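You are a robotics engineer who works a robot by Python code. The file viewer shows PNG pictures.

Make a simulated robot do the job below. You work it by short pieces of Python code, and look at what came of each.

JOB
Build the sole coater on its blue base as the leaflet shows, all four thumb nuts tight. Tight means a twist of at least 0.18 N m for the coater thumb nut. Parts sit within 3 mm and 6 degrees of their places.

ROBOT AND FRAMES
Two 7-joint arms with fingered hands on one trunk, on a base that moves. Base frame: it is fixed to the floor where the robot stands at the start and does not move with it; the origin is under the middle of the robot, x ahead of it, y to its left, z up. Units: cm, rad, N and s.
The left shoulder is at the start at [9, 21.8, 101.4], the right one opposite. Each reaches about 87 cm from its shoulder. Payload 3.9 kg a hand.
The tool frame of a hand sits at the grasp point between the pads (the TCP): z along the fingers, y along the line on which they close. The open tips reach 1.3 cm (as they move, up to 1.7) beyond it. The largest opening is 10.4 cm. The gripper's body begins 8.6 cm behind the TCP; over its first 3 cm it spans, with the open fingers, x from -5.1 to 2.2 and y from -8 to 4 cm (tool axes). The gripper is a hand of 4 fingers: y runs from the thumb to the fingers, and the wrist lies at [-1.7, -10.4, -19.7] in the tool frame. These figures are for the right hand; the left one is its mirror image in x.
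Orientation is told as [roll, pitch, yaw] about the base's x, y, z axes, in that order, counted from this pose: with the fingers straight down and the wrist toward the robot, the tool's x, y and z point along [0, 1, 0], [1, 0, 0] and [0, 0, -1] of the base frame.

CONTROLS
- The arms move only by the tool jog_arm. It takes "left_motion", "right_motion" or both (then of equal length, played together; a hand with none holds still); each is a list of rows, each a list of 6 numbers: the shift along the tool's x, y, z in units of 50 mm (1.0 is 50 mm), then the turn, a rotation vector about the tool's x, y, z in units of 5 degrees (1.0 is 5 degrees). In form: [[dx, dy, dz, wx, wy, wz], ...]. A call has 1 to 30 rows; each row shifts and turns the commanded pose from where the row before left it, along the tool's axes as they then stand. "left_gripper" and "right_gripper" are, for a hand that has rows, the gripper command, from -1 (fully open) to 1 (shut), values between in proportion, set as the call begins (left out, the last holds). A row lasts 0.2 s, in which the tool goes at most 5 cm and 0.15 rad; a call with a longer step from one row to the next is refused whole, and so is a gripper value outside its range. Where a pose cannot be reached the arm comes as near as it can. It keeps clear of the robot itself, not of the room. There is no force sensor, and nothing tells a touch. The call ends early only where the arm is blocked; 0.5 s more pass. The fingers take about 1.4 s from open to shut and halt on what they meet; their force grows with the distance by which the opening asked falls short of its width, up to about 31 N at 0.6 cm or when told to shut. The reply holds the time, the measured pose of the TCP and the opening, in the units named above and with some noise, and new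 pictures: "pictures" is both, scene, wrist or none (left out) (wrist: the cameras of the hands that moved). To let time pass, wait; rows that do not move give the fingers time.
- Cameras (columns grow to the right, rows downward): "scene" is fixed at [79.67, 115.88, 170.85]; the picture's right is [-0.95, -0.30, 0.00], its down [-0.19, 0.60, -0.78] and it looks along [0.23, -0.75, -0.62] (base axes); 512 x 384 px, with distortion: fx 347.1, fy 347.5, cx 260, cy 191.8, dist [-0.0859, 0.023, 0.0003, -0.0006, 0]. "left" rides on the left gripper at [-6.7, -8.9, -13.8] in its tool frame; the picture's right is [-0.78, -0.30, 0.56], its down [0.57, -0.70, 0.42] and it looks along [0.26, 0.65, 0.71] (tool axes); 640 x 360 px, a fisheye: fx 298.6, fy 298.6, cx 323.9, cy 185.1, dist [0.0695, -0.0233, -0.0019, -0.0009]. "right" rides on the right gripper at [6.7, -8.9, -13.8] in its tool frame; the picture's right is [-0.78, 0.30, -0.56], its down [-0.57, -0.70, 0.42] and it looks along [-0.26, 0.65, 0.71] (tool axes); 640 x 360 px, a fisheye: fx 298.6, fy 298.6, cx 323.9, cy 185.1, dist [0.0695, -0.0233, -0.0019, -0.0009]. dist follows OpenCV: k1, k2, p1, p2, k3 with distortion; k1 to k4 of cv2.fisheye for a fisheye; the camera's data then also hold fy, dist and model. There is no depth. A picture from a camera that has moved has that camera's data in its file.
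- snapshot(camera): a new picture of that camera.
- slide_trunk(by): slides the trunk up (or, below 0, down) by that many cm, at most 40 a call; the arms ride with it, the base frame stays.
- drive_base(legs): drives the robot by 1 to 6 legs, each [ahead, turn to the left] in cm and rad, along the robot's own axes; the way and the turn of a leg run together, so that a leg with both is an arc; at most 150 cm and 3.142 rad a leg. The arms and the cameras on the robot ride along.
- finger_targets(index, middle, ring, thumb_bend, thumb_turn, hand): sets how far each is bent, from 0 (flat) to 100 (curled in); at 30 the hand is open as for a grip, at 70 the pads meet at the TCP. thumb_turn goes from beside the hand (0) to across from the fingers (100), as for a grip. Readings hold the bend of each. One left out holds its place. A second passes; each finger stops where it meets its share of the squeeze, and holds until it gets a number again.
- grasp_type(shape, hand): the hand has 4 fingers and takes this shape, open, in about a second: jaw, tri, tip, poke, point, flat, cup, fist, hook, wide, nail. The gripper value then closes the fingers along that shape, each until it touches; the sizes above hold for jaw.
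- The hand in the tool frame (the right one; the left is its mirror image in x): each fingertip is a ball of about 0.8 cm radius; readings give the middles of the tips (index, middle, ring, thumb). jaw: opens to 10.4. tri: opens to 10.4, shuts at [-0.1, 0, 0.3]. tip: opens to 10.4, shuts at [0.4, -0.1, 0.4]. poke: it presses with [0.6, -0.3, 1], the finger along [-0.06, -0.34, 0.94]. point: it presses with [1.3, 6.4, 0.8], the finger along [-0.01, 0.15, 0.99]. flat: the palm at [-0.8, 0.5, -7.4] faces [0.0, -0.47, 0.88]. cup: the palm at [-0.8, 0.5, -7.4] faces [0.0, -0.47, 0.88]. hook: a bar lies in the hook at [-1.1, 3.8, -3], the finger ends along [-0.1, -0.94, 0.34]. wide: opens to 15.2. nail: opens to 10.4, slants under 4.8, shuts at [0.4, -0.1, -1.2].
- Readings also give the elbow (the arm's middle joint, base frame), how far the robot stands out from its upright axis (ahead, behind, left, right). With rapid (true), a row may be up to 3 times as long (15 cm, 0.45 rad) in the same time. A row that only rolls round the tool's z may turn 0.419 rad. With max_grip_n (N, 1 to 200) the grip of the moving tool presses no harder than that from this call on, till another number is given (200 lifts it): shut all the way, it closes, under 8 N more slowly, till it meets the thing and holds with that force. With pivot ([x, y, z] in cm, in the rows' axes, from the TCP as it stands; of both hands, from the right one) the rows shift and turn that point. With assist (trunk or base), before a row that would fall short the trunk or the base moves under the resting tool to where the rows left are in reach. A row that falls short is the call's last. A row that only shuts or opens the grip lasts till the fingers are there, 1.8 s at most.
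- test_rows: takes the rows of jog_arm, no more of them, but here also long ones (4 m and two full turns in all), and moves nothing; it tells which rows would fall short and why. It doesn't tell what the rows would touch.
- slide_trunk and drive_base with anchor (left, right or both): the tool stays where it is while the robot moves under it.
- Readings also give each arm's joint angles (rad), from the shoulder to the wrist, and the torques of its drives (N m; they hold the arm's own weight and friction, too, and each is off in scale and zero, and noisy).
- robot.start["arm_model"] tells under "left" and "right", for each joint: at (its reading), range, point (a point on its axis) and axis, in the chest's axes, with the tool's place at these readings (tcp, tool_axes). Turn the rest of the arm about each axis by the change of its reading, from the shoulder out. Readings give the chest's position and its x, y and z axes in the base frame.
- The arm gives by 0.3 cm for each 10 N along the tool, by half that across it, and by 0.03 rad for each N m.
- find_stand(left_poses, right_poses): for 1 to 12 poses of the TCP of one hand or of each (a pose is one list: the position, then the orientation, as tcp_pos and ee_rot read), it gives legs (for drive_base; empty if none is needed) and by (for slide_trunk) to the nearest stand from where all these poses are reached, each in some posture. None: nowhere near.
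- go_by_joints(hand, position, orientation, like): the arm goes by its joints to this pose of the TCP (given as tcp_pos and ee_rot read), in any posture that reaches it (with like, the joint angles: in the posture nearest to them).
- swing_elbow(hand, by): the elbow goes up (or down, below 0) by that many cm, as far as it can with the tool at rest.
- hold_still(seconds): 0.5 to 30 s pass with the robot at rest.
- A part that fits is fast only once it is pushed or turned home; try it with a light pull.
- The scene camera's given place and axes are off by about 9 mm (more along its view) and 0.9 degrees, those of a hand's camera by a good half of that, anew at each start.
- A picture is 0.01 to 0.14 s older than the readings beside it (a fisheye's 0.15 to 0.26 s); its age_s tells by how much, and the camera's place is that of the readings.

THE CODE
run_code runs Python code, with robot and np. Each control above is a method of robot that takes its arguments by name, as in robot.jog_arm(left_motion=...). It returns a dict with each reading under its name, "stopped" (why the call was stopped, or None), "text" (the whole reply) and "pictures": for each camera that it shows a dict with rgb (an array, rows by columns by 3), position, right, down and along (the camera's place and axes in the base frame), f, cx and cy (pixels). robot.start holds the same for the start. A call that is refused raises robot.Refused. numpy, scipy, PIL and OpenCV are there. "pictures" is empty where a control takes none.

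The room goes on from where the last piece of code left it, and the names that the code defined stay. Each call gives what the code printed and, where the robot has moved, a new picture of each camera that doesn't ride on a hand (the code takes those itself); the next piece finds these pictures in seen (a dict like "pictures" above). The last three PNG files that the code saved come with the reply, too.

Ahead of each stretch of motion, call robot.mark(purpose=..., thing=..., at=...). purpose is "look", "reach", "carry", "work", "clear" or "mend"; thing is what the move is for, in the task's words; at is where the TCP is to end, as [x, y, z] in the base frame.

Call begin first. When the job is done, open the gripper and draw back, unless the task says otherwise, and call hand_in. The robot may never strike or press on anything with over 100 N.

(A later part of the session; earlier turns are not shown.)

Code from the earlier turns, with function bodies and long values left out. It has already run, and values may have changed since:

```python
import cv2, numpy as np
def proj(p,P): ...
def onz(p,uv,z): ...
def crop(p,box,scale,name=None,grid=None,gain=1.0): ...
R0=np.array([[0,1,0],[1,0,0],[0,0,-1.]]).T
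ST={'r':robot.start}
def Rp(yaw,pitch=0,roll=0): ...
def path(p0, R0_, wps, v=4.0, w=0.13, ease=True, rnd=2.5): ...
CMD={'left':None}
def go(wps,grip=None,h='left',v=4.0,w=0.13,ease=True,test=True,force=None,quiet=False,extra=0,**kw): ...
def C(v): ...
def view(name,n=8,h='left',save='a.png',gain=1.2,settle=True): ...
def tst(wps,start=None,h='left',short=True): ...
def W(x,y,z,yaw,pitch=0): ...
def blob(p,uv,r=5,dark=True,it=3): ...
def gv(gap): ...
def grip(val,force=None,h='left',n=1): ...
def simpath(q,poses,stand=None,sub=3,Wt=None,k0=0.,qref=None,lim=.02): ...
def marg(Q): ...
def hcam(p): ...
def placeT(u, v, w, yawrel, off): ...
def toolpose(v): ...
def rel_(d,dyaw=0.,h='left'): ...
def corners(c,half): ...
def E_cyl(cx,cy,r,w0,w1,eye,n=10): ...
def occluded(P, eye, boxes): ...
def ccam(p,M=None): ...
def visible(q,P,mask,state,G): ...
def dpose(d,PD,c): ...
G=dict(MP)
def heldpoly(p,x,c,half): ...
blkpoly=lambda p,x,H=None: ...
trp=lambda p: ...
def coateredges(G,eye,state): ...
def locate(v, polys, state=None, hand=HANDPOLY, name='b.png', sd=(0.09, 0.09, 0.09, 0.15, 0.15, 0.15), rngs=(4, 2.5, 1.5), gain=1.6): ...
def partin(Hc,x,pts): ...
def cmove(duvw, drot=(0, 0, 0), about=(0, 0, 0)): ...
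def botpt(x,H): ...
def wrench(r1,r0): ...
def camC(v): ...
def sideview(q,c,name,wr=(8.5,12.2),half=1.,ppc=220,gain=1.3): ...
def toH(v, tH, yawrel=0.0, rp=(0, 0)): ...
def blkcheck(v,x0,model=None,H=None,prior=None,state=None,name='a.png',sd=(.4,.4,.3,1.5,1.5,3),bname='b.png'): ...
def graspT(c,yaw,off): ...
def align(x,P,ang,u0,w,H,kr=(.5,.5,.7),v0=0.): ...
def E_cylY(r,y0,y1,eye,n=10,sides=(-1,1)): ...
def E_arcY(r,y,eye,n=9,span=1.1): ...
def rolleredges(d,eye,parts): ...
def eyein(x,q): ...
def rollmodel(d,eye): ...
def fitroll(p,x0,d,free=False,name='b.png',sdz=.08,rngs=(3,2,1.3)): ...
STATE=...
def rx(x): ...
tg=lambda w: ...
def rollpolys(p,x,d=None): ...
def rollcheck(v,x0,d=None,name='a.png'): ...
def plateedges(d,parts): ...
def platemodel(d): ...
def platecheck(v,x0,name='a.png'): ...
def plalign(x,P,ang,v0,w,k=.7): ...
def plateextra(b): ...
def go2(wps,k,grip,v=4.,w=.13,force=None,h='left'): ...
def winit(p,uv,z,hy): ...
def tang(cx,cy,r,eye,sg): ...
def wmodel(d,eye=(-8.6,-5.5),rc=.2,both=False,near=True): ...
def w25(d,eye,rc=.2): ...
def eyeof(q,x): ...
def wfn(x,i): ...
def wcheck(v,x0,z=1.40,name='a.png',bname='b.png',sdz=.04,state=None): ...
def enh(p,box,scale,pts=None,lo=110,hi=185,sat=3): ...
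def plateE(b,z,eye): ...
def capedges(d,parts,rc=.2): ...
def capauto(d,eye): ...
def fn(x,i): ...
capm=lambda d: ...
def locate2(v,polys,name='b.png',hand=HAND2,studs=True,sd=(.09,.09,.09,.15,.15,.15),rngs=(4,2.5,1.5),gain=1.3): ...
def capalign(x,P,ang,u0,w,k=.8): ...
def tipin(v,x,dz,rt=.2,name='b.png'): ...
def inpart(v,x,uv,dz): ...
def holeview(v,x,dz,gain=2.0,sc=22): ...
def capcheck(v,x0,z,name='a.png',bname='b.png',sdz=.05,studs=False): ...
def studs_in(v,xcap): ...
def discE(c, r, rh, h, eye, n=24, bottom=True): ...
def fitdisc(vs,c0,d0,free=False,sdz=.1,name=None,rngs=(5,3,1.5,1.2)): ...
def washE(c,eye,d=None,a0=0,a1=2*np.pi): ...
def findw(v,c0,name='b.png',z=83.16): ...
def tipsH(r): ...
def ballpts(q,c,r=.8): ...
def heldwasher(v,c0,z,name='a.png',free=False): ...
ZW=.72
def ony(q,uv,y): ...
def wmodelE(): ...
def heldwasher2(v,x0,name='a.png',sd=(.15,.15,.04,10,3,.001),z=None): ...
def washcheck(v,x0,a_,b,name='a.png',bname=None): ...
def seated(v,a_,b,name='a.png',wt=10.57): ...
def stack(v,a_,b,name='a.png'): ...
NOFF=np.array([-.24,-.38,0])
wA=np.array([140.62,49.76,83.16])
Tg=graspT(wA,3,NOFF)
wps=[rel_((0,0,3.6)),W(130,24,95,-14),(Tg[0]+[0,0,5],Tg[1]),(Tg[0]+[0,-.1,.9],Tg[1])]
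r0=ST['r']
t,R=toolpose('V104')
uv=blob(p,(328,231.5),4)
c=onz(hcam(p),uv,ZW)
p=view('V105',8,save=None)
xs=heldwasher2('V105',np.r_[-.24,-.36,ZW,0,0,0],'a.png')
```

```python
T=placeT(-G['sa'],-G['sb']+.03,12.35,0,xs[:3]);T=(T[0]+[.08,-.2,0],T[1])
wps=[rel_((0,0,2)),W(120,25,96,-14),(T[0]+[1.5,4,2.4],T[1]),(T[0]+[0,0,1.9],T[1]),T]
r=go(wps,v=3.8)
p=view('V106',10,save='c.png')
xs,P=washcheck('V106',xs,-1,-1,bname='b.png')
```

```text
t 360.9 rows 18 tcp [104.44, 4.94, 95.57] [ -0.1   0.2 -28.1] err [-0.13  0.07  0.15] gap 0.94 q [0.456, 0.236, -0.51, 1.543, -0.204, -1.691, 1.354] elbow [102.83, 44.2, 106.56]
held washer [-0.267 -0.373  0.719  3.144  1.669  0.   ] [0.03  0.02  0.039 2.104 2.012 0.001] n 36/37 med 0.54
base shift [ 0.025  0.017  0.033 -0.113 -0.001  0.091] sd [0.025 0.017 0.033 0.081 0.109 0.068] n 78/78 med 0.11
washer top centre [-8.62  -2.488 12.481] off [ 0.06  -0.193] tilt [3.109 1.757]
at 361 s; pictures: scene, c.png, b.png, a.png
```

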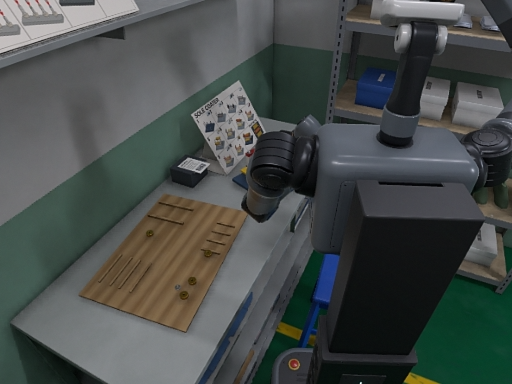

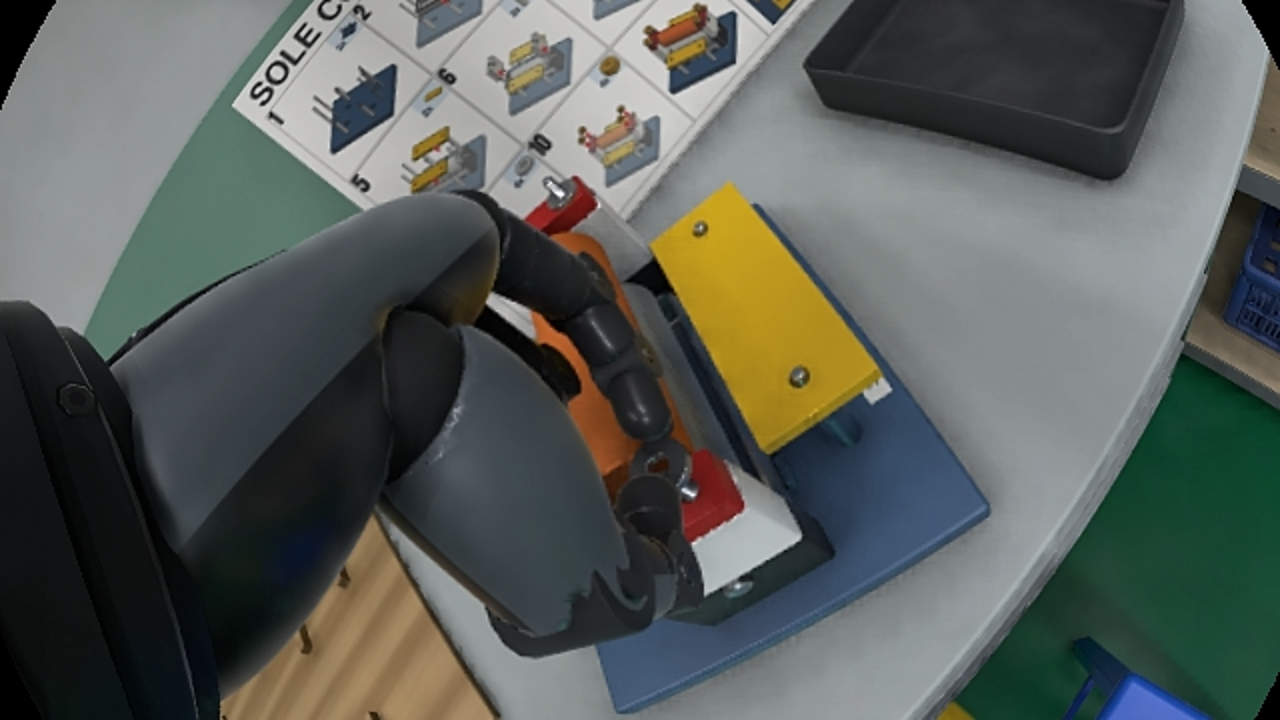

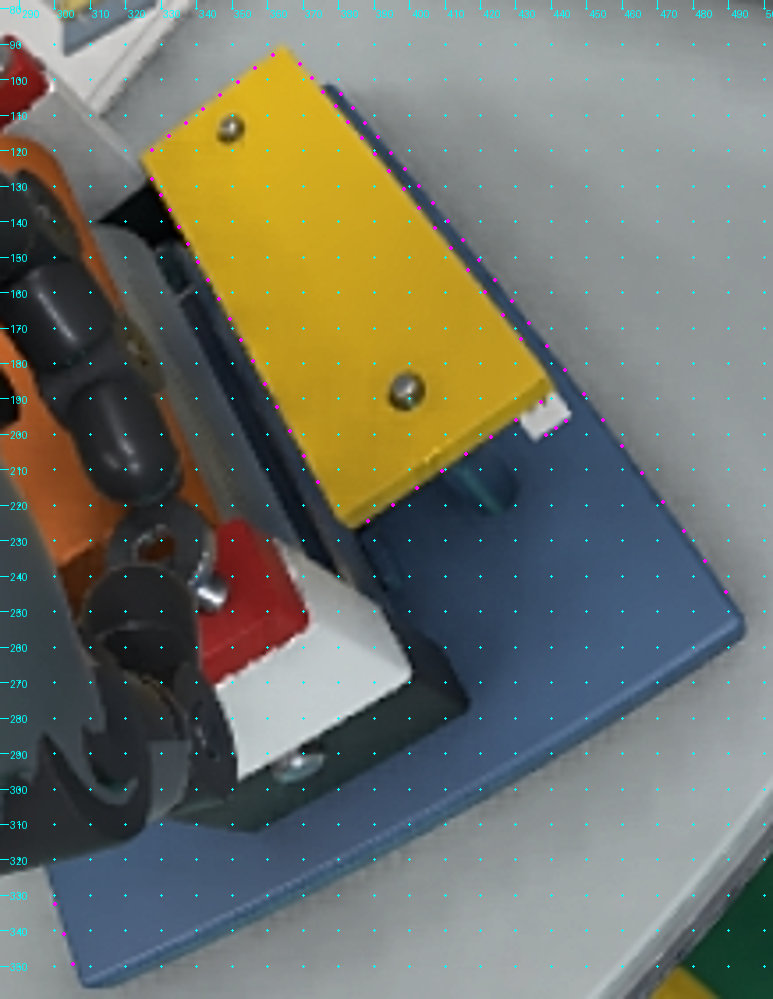

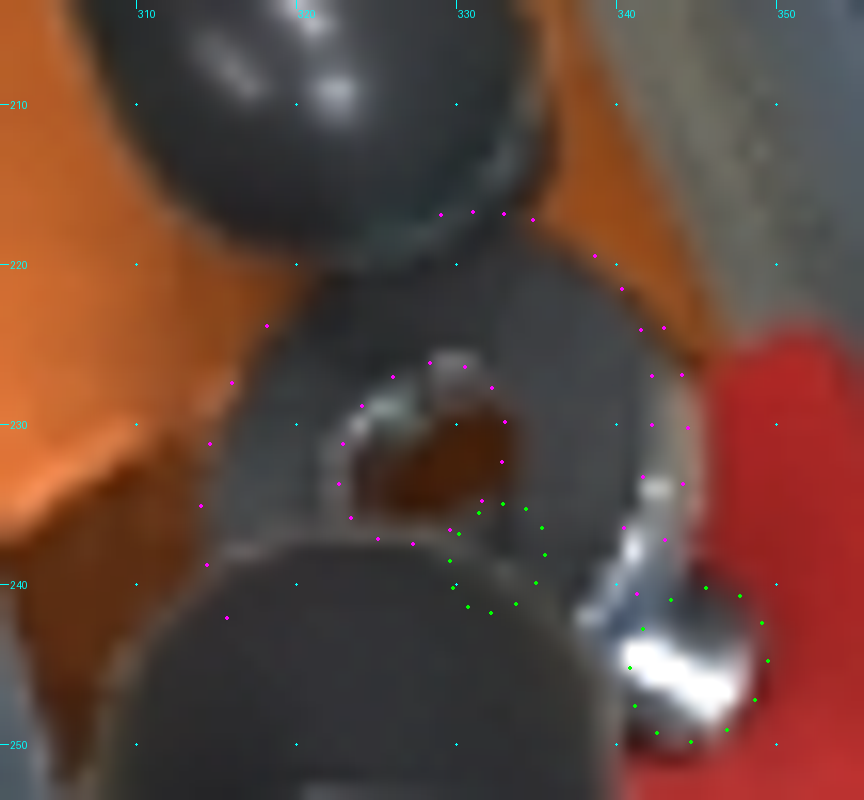

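```python
r0=ST['r']
r=go([cmove((-.05,.18,-.1)),cmove((-.05,.18,-.36))],v=.25,ease=False)
p=view('V107',10,save=None)
xs,P=washcheck('V107',xs,-1,-1)
```

```text
t 362.0 rows 2 tcp [104.5, 5.18, 95.07] [ -0.2   0.2 -28.2] err [-0.11  0.13  0.01] gap 0.94 q [0.443, 0.239, -0.51, 1.546, -0.208, -1.682, 1.358] elbow [103.03, 44.49, 106.38]
held washer [-0.284 -0.393  0.719  2.659  0.177  0.   ] [0.029 0.019 0.039 2.099 1.978 0.001] n 35/37 med 0.48
base shift [-0.032 -0.028 -0.058 -0.09   0.023  0.074] sd [0.026 0.017 0.036 0.085 0.109 0.069] n 79/79 med 0.13
washer top centre [-8.647 -2.239 12.104] off [0.034 0.056] tilt [2.569 0.303]
at 363 s; pictures: scene, a.png
```

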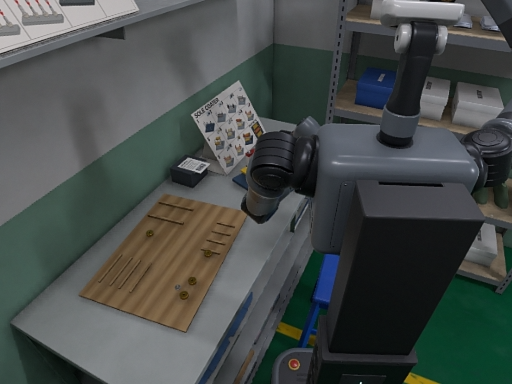

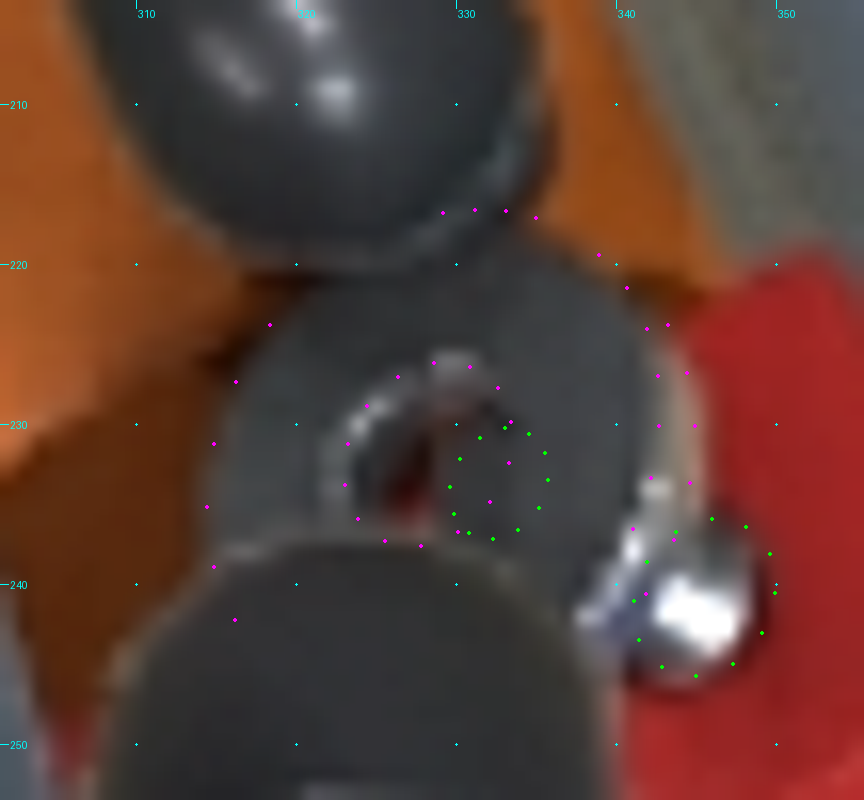

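```python
r0=ST['r']
r=go([cmove((-.03,-.02,-.1)),cmove((-.03,-.02,-.8))],v=.22,ease=False)
p=view('V108',8,save=None)
xs,P=washcheck('V108',xs,-1,-1);print(wrench(ST['r'],r0))
```

```text
t 363.8 rows 4 tcp [104.54, 5.24, 94.23] [ -0.1   0.2 -28.1] err [-0.04  0.19 -0.03] gap 0.95 q [0.435, 0.236, -0.517, 1.532, -0.213, -1.663, 1.367] elbow [102.54, 44.61, 106.13]
held washer [-0.3   -0.443  0.715  6.944  1.271  0.   ] [0.028 0.017 0.038 1.962 1.768 0.001] n 36/37 med 0.28
base shift [ 0.015 -0.     0.026 -0.074 -0.006  0.099] sd [0.024 0.015 0.033 0.082 0.105 0.067] n 79/79 med 0.11
washer top centre [-8.719 -2.276 11.166] off [-0.039  0.019] tilt [6.877 1.421]
[-0.525  0.762  0.225]
at 364 s; pictures: scene, a.png
```

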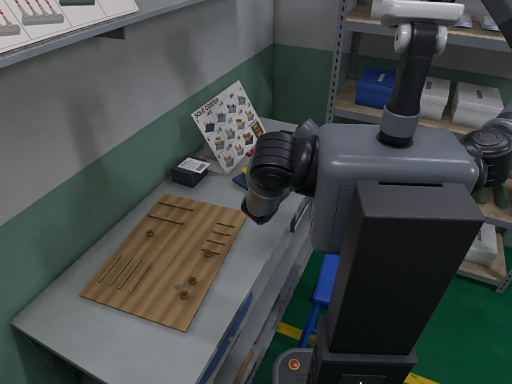

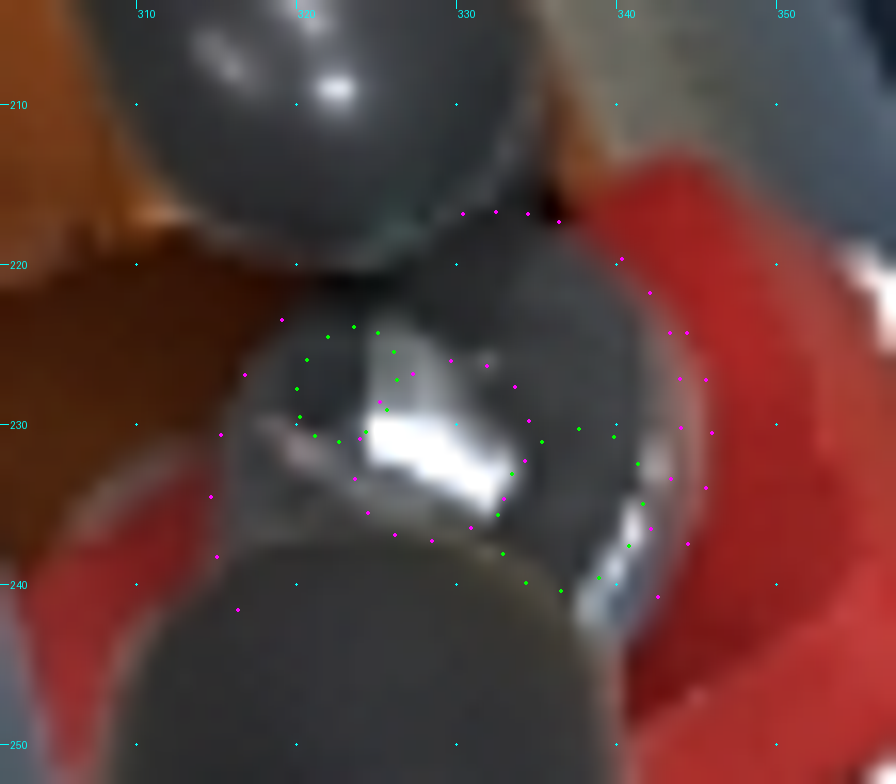

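```python
r0=ST['r']
r=go([cmove((0,0,-.58))],v=.25,ease=False)
print(wrench(ST['r'],r0))
robot.mark(purpose='clear',thing='third washer',at=[104.5,5.2,97.5])
r=grip(gv(2.8))
p=view('V109',10,save=None)
xq=seated('V109',-1,-1,name=None);stack('V109',-1,-1,'b.png')
NUT0=np.array([1.245,.3,.95])
nC=fitdisc(['V80','V81'],onz(C('V81'),(430.5,271.5),84.42),NUT0,False,.05,name='a.png')
nD=fitdisc(['V80','V81'],onz(C('V81'),(540,334.5),84.42),NUT0,False,.05)
nB=fitdisc(['V86','V25','V80'],onz(C('V86'),(598,289),84.42),NUT0,False,.1,name='c.png')
wC=np.array([123.38,62.78,83.16])
for yaw in(-75,-90,-100):
    Tg=graspT(wC,yaw,NOFF);wps=[rel_((0,0,3.6)),W(116,30,96,-70),(Tg[0]+[0,-3,7],Tg[1]),(Tg[0]+[0,0,4],Tg[1]),(Tg[0]-[0,0,.9],Tg[1])]
    Q=simpath(np.array(ST['r']['left_joint angles']),path(*CMD['left'],wps,4,.13));print(yaw,tst(wps),marg(Q[0]),Q[0][-1])
```

```text
t 365.1 rows 3 tcp [104.43, 5.19, 93.79] [ -0.2   0.1 -28.2] err [-0.15  0.14  0.11] gap 0.97 q [0.431, 0.236, -0.518, 1.52, -0.216, -1.649, 1.374] elbow [102.75, 44.81, 106.2]
[-1.001  0.384 -2.89 ]
t 366.4 gap 2.91 tips [[-0.89, 2.08, -1.17], [1.09, -0.43, -4.62], [3.04, -0.67, -5.48], [-0.03, -2.29, -1.26]] bend [71.0, 93.0, 96.0, 50.0, 100.0] tcp [104.38, 5.35, 93.74] None
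base shift [-0.153  0.048  0.09  -0.058 -0.043  0.062] sd [0.024 0.016 0.032 0.082 0.102 0.067] n 79/79 med 0.15
washer [-8.693 -2.24  10.736  1.917 -2.013 -0.472] [0.042 0.025 0.06  1.801 2.517 0.001] n 22/23 med 0.16
washer [-0.024  0.025 10.715] cap [-0.004  0.032 10.501] diff 0.2138821664700874 [0.034 0.021 0.052 0.036 0.021 0.053] n 35/35 med 0.33
['V80', 'V81'] [119.938  60.12   84.39    1.245   0.3     0.95 ] [0.006 0.014 0.038 0.001 0.001 0.001] n 96/96 med 0.45
['V80', 'V81'] [120.045  65.559  84.407   1.245   0.3     0.95 ] [0.006 0.007 0.041 0.001 0.001 0.001] n 78/96 med 0.56
['V86', 'V25', 'V80'] [119.995  48.381  84.465   1.245   0.3     0.95 ] [0.007 0.007 0.014 0.001 0.001 0.001] n 141/144 med 0.40
-75 ok (np.float64(0.023676886859363533), np.int64(1)) [-1.05   0.218  0.601  2.03   1.329 -0.87  -0.99 ]
-90 ok (np.float64(0.02467905240495849), np.int64(1)) [-1.041  0.341  0.607  1.959  1.498 -0.978 -1.237]
-100 ok (np.float64(0.023358058725075015), np.int64(1)) [-1.036  0.432  0.594  1.911  1.587 -1.043 -1.383]
at 367 s; pictures: scene, b.png, a.png, c.png
```

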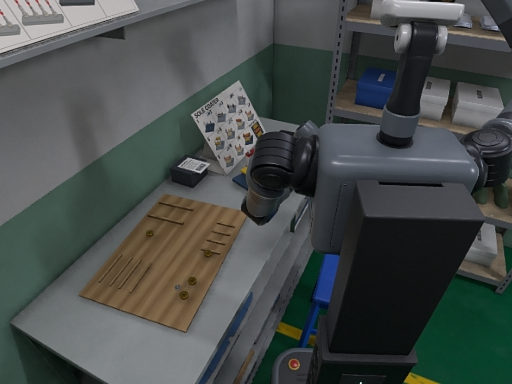

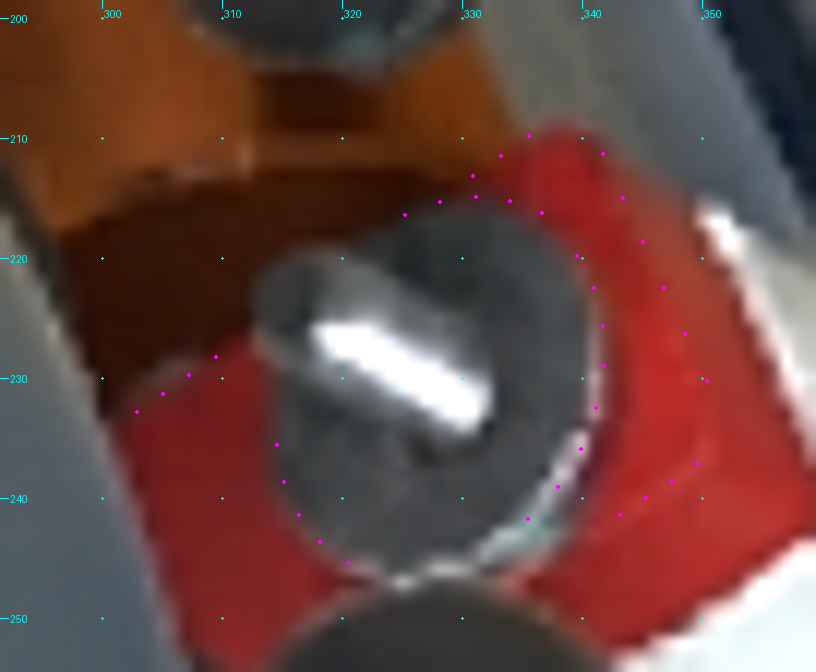

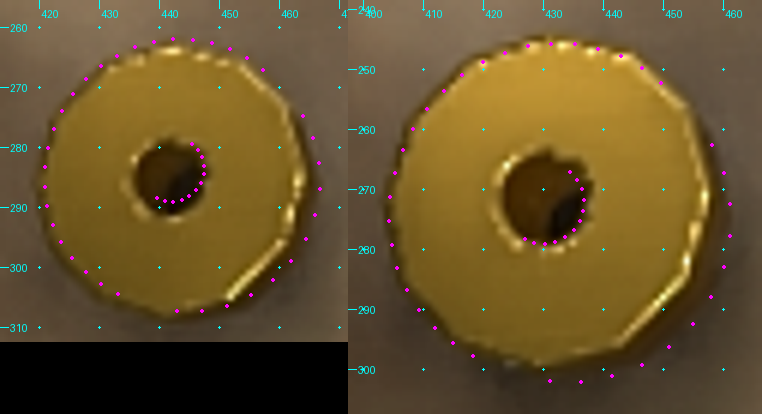

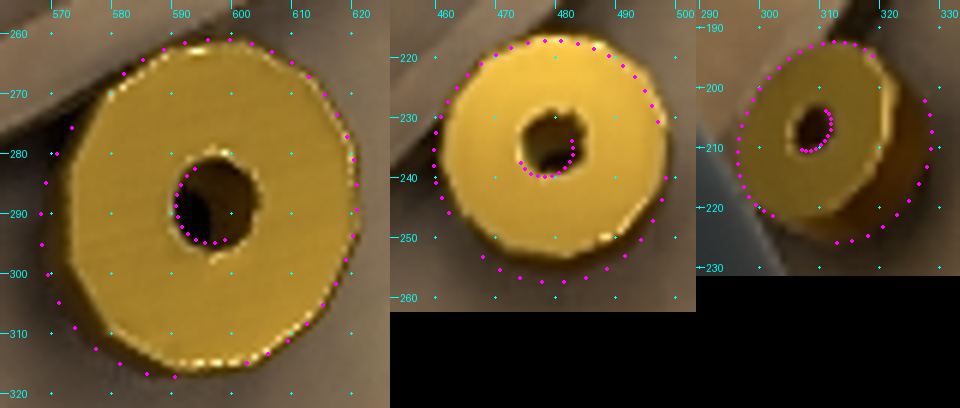

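```python
STATE[('washer',-1,-1)]=True
print([np.round(j['range'],2).tolist() for j in (robot.start['arm_model']['left']['joints'] if 'joints' in robot.start['arm_model']['left'] else [])] or robot.start['arm_model']['left'])
Tg=graspT(wC,-95,NOFF)
best=None
for mid in(W(116,30,96,-70),W(122,30,95,-80),W(124,32,94,-95),W(120,25,96,-100)):
    wps=[rel_((0,0,3.6)),mid,(Tg[0]+[0,-3,6],Tg[1]),(Tg[0]+[0,0,3.5],Tg[1]),(Tg[0]+[0,-.05,.9],Tg[1])]
    Q=simpath(np.array(ST['r']['left_joint angles']),path(*CMD['left'],wps,4,.13));m=marg(Q[0]);print(tst(wps),m,np.array(Q[0])[:,1].round(2))
    if best is None or m[0]>best[0]+.01: best=(m[0],wps)
```

```text
{'at': [1.42489, 1.17688, -0.35378, 1.73608, 1.34338, -2.0101, 0.71227], 'range': [[-1.15192, 2.96706], [-0.40143, 2.56563], [-2.56563, 2.56563], [0.03491, 2.51327], [-2.86234, 2.86234], [-2.00713, 2.00713], [-3.00197, 3.00197]], 'point': [[6.98, 15.35, 0.01], [9.01, 21.78, 1.69], [14.5, 28.39, 2.89], [28.5, 42.4, 8.03], [33.72, 37.94, 17.01], [43.66, 28.84, 36.84], [46.98, 28.84, 32.45]], 'axis': [[0.0001, -0.9553, -0.2955], [0.1453, -0.2924, 0.9452], [-0.6327, -0.762, -0.1384], [0.6632, -0.4408, -0.6048], [-0.2903, 0.5934, -0.7508], [-0.5225, -0.7556, -0.3951], [-0.6022, -0.0011, 0.7984]], 'slides': [False, False, False, False, False, False, False], 'tcp': [54.12, 27.19, 17.19], 'tool_axes': [[0.0009, 1.0, 0.0021], [1.0, -0.0009, 0.0005], [0.0005, 0.0021, -1.0]]}
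ok (np.float64(0.020816156995209223), np.int64(1)) [0.24 0.28 0.36 0.44 0.52 0.6  0.67 0.72 0.76 0.76 0.77 0.8  0.67 0.59 0.5  0.45 0.43 0.41 0.41]
ok (np.float64(0.021701747631899915), np.int64(1)) [0.24 0.29 0.38 0.47 0.56 0.64 0.72 0.78 0.85 0.85 0.83 0.81 0.8  0.73 0.58 0.5  0.43 0.41 0.41]
ok (np.float64(0.022321371928562428), np.int64(1)) [0.24 0.29 0.38 0.47 0.56 0.64 0.72 0.8  0.87 0.94 0.97 0.92 0.87 0.81 0.76 0.66 0.52 0.43 0.41 0.4 ]
ok (np.float64(0.025621762016348804), np.int64(1)) [0.24 0.28 0.35 0.43 0.5  0.57 0.65 0.72 0.79 0.85 0.91 0.93 0.91 0.87 0.82 0.77 0.72 0.67 0.62 0.5  0.42 0.4  0.4 ]
at 367 s; pictures: scene
```

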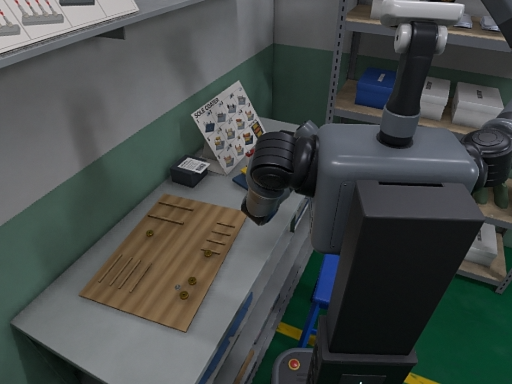

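```python
wps=[rel_((0,0,3.6)),W(121,30,94.5,-78),(Tg[0]+[0,-4,4.5],Tg[1]),(Tg[0]+[0,0,3.0],Tg[1]),(Tg[0]+[0,-.05,.9],Tg[1])]
robot.mark(purpose='reach',thing='fourth washer',at=list((Tg[0]-[0,0,.8]).round(1)))
r=go(wps,v=4)
p=view('V110',10,save='c.png')
t,R=toolpose('V110');print(proj(C('V110'),wC))
c=findw('V110',wC);print(t,(R@R0).T@(c-t))
```

```text
t 371.3 rows 19 tcp [123.85, 62.48, 83.98] [  0.1  -0.1 -95.1] err [ 0.11  0.02 -0.08] gap 2.89 q [-0.916, 0.204, 0.761, 1.988, 1.4, -1.241, -1.306] elbow [94.12, 82.22, 112.85]
[344.695 238.983]
washer [123.47   63.151   0.866] [0.011 0.013 0.011] n 31/32 med 0.20
[123.863  62.454  84.038] [-0.66  -0.455 -0.876]
at 372 s; pictures: scene, c.png, b.png
```

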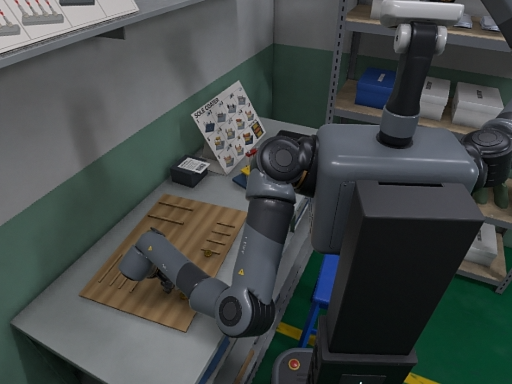

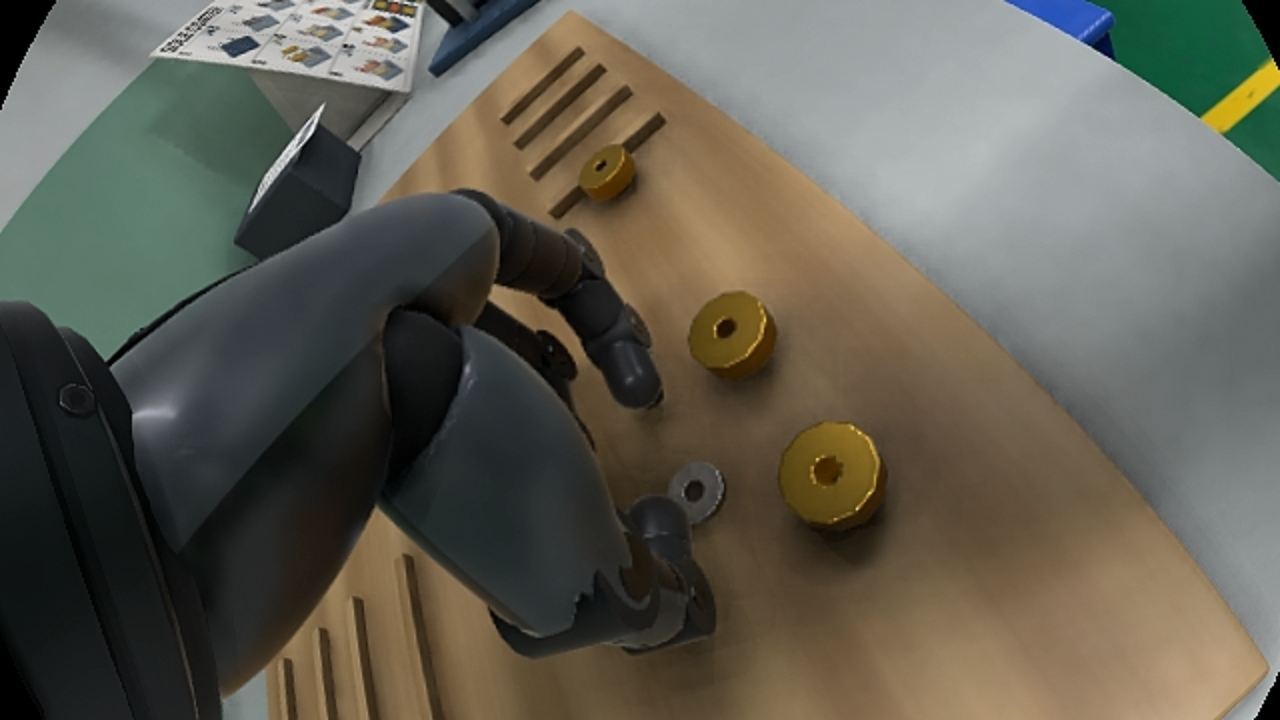

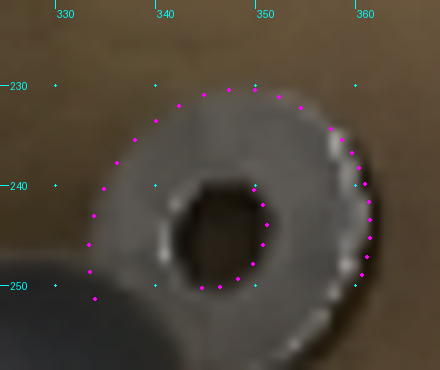

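```python
r0=ST['r']
r=go([rel_((-.02,.38,-.9)),rel_((-.02,.38,-1.9))],v=.5)
p=view('V111',8,save=None)
print(wrench(ST['r'],r0));t,R=toolpose('V111')
crop(p,(280,140,400,300),6,'a.png',10,2.0);print(t)
```

```text
t 373.3 rows 5 tcp [123.94, 62.91, 82.23] [  0.2  -0.1 -95.1] err [0.22 0.07 0.07] gap 2.89 q [-0.897, 0.204, 0.747, 1.93, 1.395, -1.223, -1.346] elbow [94.1, 82.09, 112.39]
[-0.676 -0.216 -6.766]
[123.864  62.889  82.281]
at 374 s; pictures: scene, a.png
```

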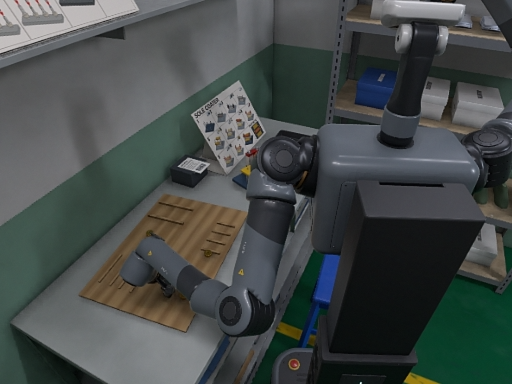

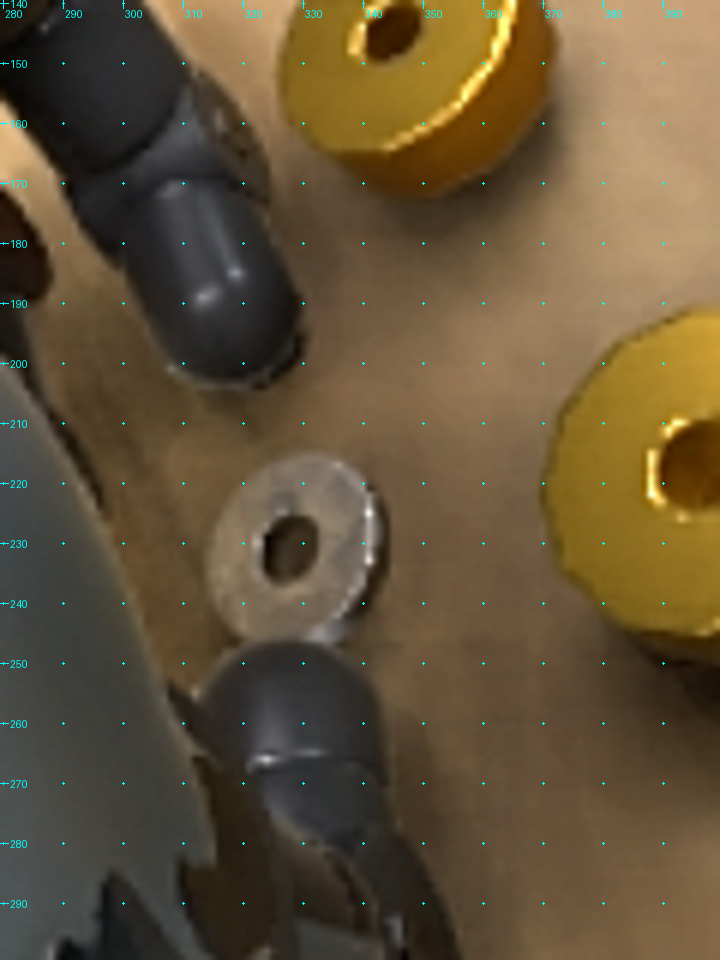

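```python
r=grip(1,force=5,n=4)
robot.mark(purpose='carry',thing='fourth washer',at=[106.6,9.2,93.6])
r=go([rel_((0,0,2.4))],v=.8,ease=False)
p=view('V112',8,save=None)
print(ST['r']['left_finger_gap'],ST['r']['left_fingertips'])
xs=heldwasher2('V112',np.r_[-.27,-.37,ZW,0,0,0],'a.png')
T=placeT(-G['sa'],G['sb']+.03,12.3,0,xs[:3]);T=(T[0]+[.08,-.08,0],T[1])
wps=[rel_((0,-1,2)),W(119,34,94,-70),(T[0]+[1.5,4,2.3],Rp(-33)),(T[0]+[0,0,1.9],T[1]),T]
print(tst(wps))
```

```text
t 375.1 gap 1.47 tips [[-0.76, 1.15, -1.24], [1.09, -0.43, -4.62], [3.05, -0.77, -5.37], [0.02, -1.72, -1.46]] bend [74.0, 93.0, 95.0, 50.0, 100.0] tcp [124.01, 62.73, 82.51] None
t 376.3 rows 4 tcp [123.89, 62.88, 84.46] [  0.1  -0.1 -95.1] err [ 0.17  0.04 -0.1 ] gap 1.17 q [-0.93, 0.202, 0.77, 1.995, 1.412, -1.246, -1.309] elbow [93.68, 82.66, 113.52]
1.17 [[-0.76, 1.15, -1.24], [1.08, -0.32, -5.53], [3.0, -0.59, -6.36], [0.02, -1.72, -1.46]]
held washer [-0.235 -0.489  0.712 -4.01   1.1   -0.   ] [0.03  0.018 0.039 1.481 1.615 0.001] n 35/37 med 0.33
ok
at 377 s; pictures: scene, a.png
```

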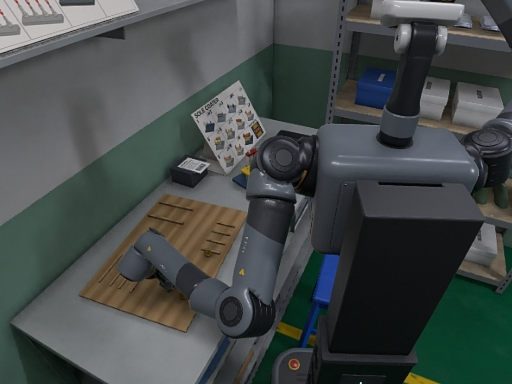

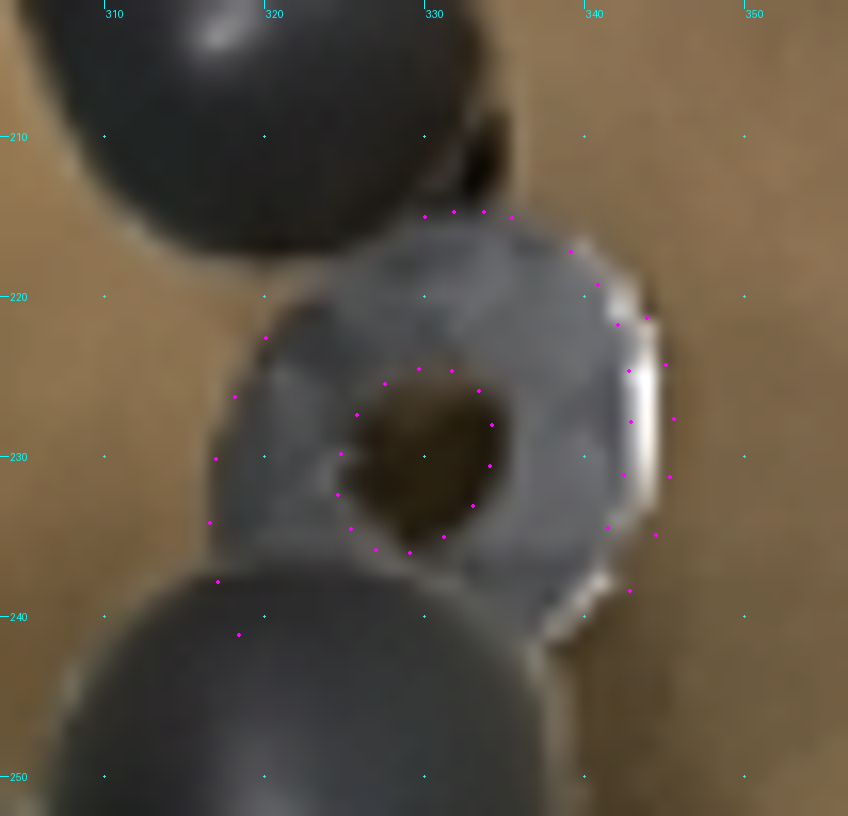

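```python
r=go(wps,v=3.8)
p=view('V113',10,save='c.png')
xs,P=washcheck('V113',xs,-1,1,bname=None);print(ST['r']['left_finger_gap'])
```

```text
t 380.9 rows 18 tcp [106.63, 9.29, 95.43] [  0.1  -0.2 -28.5] err [-0.1   0.06  0.06] gap 1.16 q [0.298, 0.209, -0.417, 1.695, -0.312, -1.681, 1.236] elbow [101.79, 48.44, 104.19]
held washer [-0.218 -0.553  0.71   1.718  4.259  0.   ] [0.029 0.018 0.039 1.724 1.745 0.001] n 36/37 med 0.36
base shift [ 0.016  0.124 -0.066 -0.     0.003  0.349] sd [0.029 0.023 0.035 0.105 0.101 0.095] n 63/63 med 0.16
washer top centre [-8.657  2.06  12.389] off [ 0.023 -0.235] tilt [1.701 4.066]
1.16
at 381 s; pictures: scene, c.png, a.png
```

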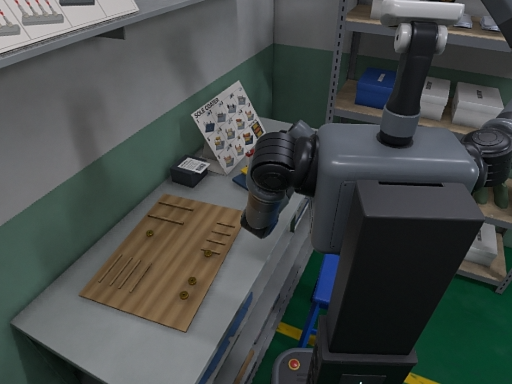

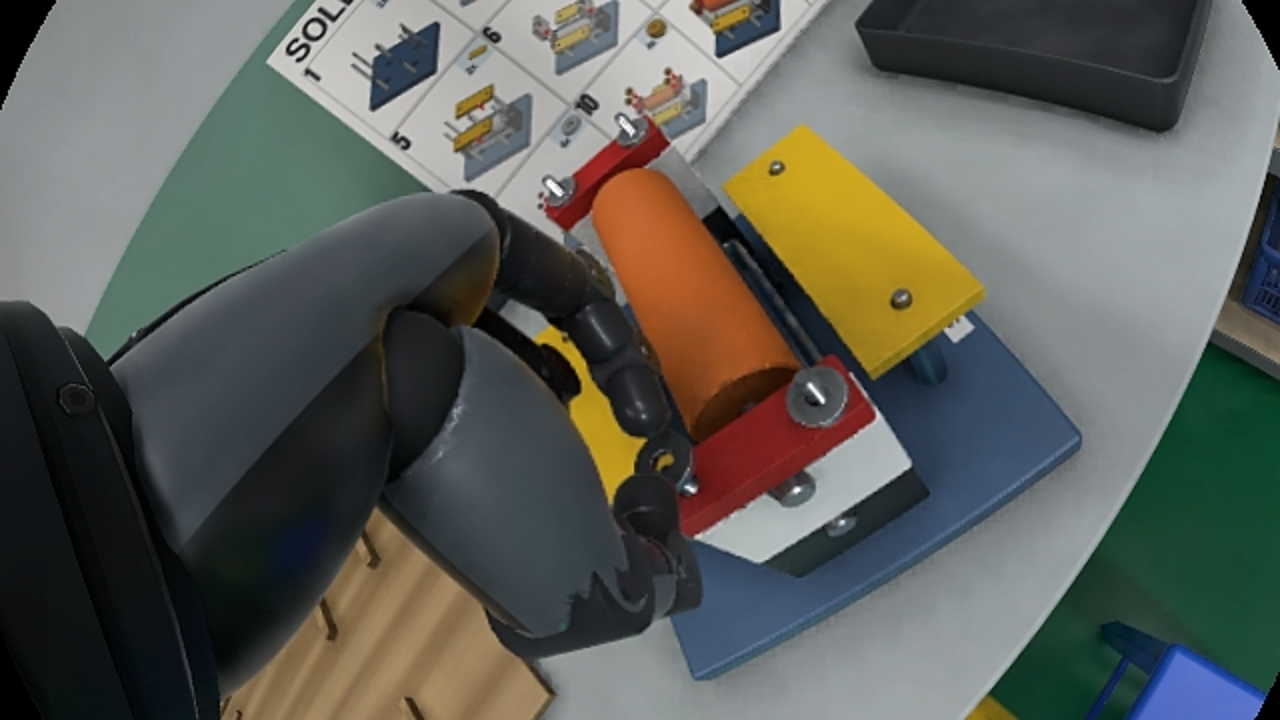

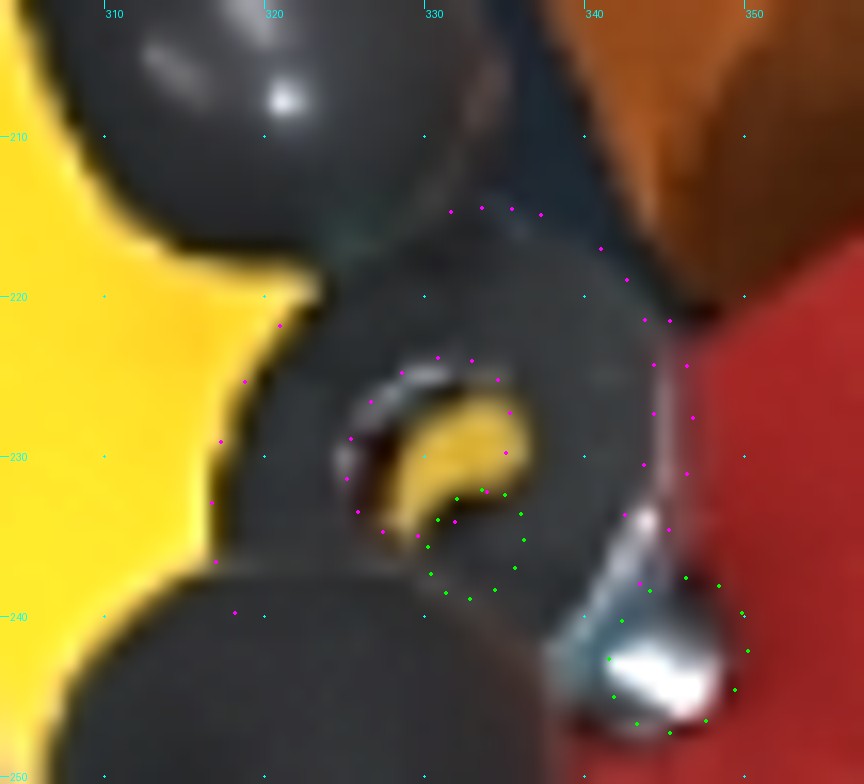

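```python
r0=ST['r']
r=go([cmove((0,.27,-.08)),cmove((0,.27,-.28))],v=.25,ease=False)
p=view('V114',10,save=None)
xs,P=washcheck('V114',np.r_[-.28,-.58,ZW,0,0,0],-1,1)
```

```text
t 382.0 rows 2 tcp [106.68, 9.53, 95.08] [  0.   -0.2 -28. ] err [-0.17  0.07 -0.01] gap 1.16 q [0.283, 0.209, -0.415, 1.702, -0.319, -1.679, 1.243] elbow [102.07, 48.8, 104.68]
held washer [-0.3   -0.545  0.716 -3.574  0.721 -0.   ] [0.029 0.019 0.039 1.647 1.803 0.001] n 33/37 med 0.39
base shift [-0.017 -0.039 -0.047  0.096  0.003 -0.007] sd [0.029 0.024 0.035 0.104 0.103 0.091] n 62/62 med 0.11
washer top centre [-8.783  2.525 12.096] off [-0.103  0.23 ] tilt [-3.681  0.571]
at 383 s; pictures: scene, a.png
```

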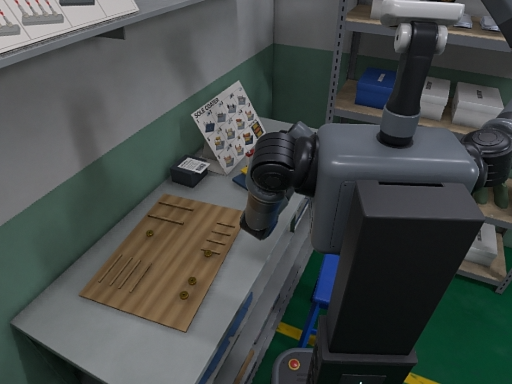

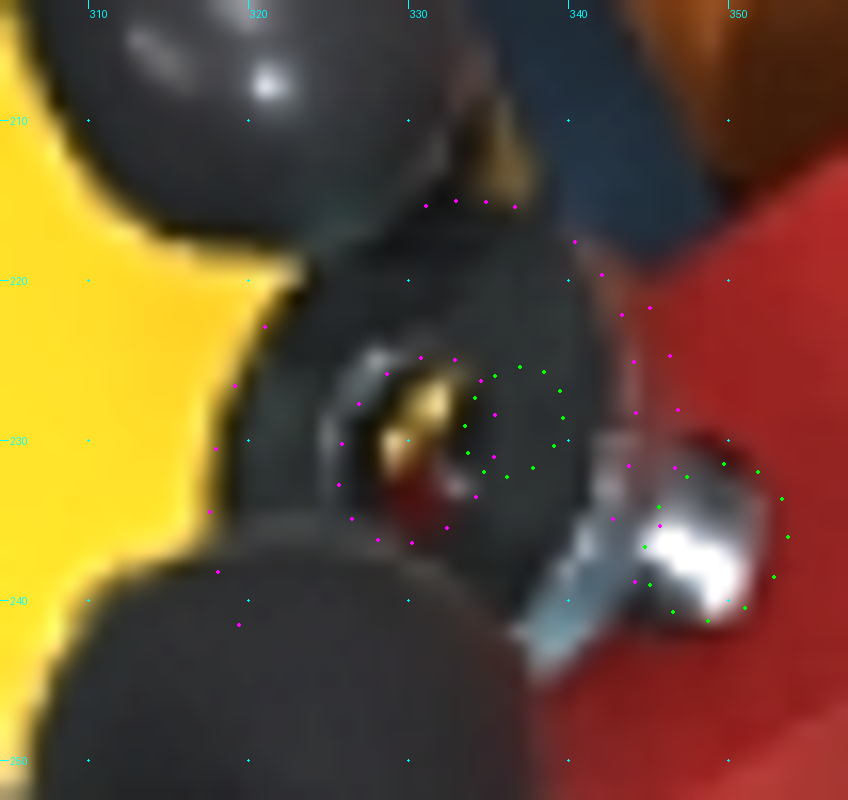

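```python
r=go([cmove((.07,-.14,-.04))],v=.12,ease=False)
p=view('V115',10,save=None)
xs,P=washcheck('V115',np.r_[xs[:3],-8,0,0],-1,1)
```

```text
t 383.0 rows 2 tcp [106.73, 9.45, 95.07] [  0.   -0.2 -28. ] err [-0.12  0.14  0.02] gap 1.16 q [0.286, 0.209, -0.415, 1.696, -0.318, -1.677, 1.243] elbow [101.88, 48.56, 104.25]
held washer [-0.335 -0.541  0.724 -6.039 -2.274  0.   ] [0.029 0.018 0.039 1.769 1.88  0.001] n 33/37 med 0.33
base shift [-0.007 -0.029 -0.057  0.092 -0.056  0.016] sd [0.029 0.023 0.033 0.103 0.103 0.092] n 62/62 med 0.10
washer top centre [-8.717  2.438 12.099] off [-0.037  0.143] tilt [-6.147 -2.417]
at 384 s; pictures: scene, a.png
```

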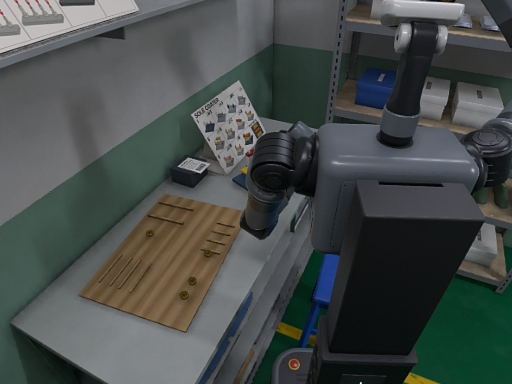

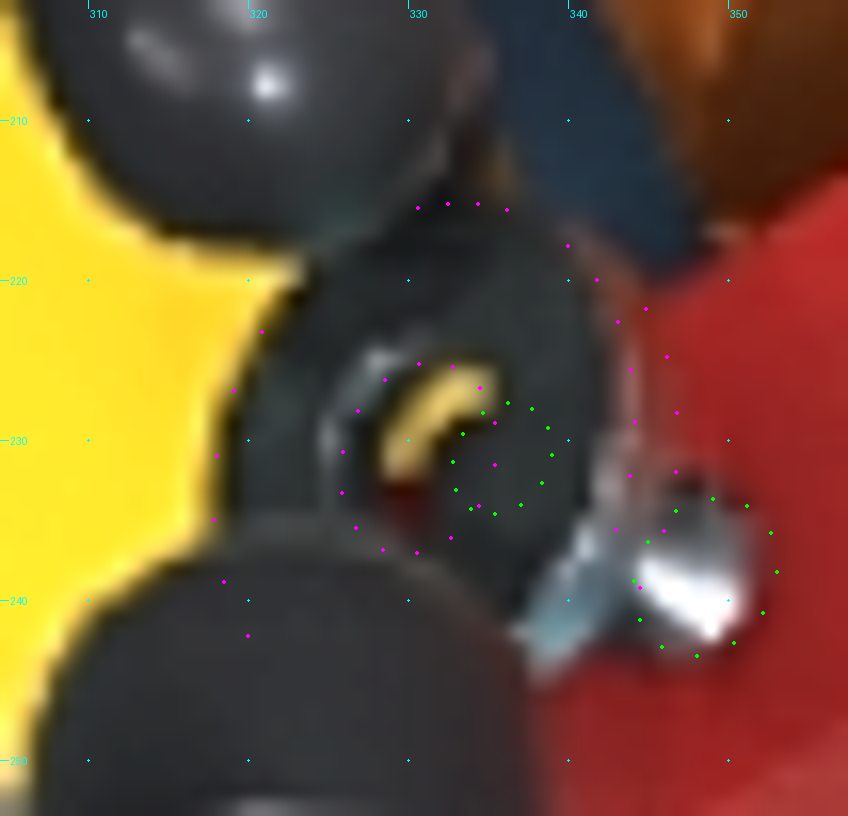

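```python
r0=ST['r']
r=go([cmove((.02,-.04,-.1),(2,0,0),xs[:3]),cmove((.02,-.04,-.8),(4,0,0),xs[:3])],v=.22,w=.03,ease=False)
p=view('V116',8,save=None)
xs,P=washcheck('V116',xs,-1,1);print(wrench(ST['r'],r0))
```

```text
t 384.8 rows 5 tcp [106.76, 9.45, 94.31] [  3.9   0.1 -28. ] err [-0.11  0.14  0.02] gap 1.17 q [0.318, 0.204, -0.431, 1.639, -0.323, -1.709, 1.229] elbow [101.93, 47.7, 104.97]
held washer [-0.276 -0.539  0.723 -6.467  0.996  0.   ] [0.03  0.017 0.039 1.424 1.605 0.001] n 33/37 med 0.24
base shift [-0.005 -0.038 -0.03   0.042  0.01   0.094] sd [0.028 0.021 0.032 0.101 0.098 0.089] n 64/64 med 0.15
washer top centre [-8.662  2.42  11.246] off [0.018 0.125] tilt [-2.764  1.087]
[ 0.221 -0.196  0.102]
at 385 s; pictures: scene, a.png
```

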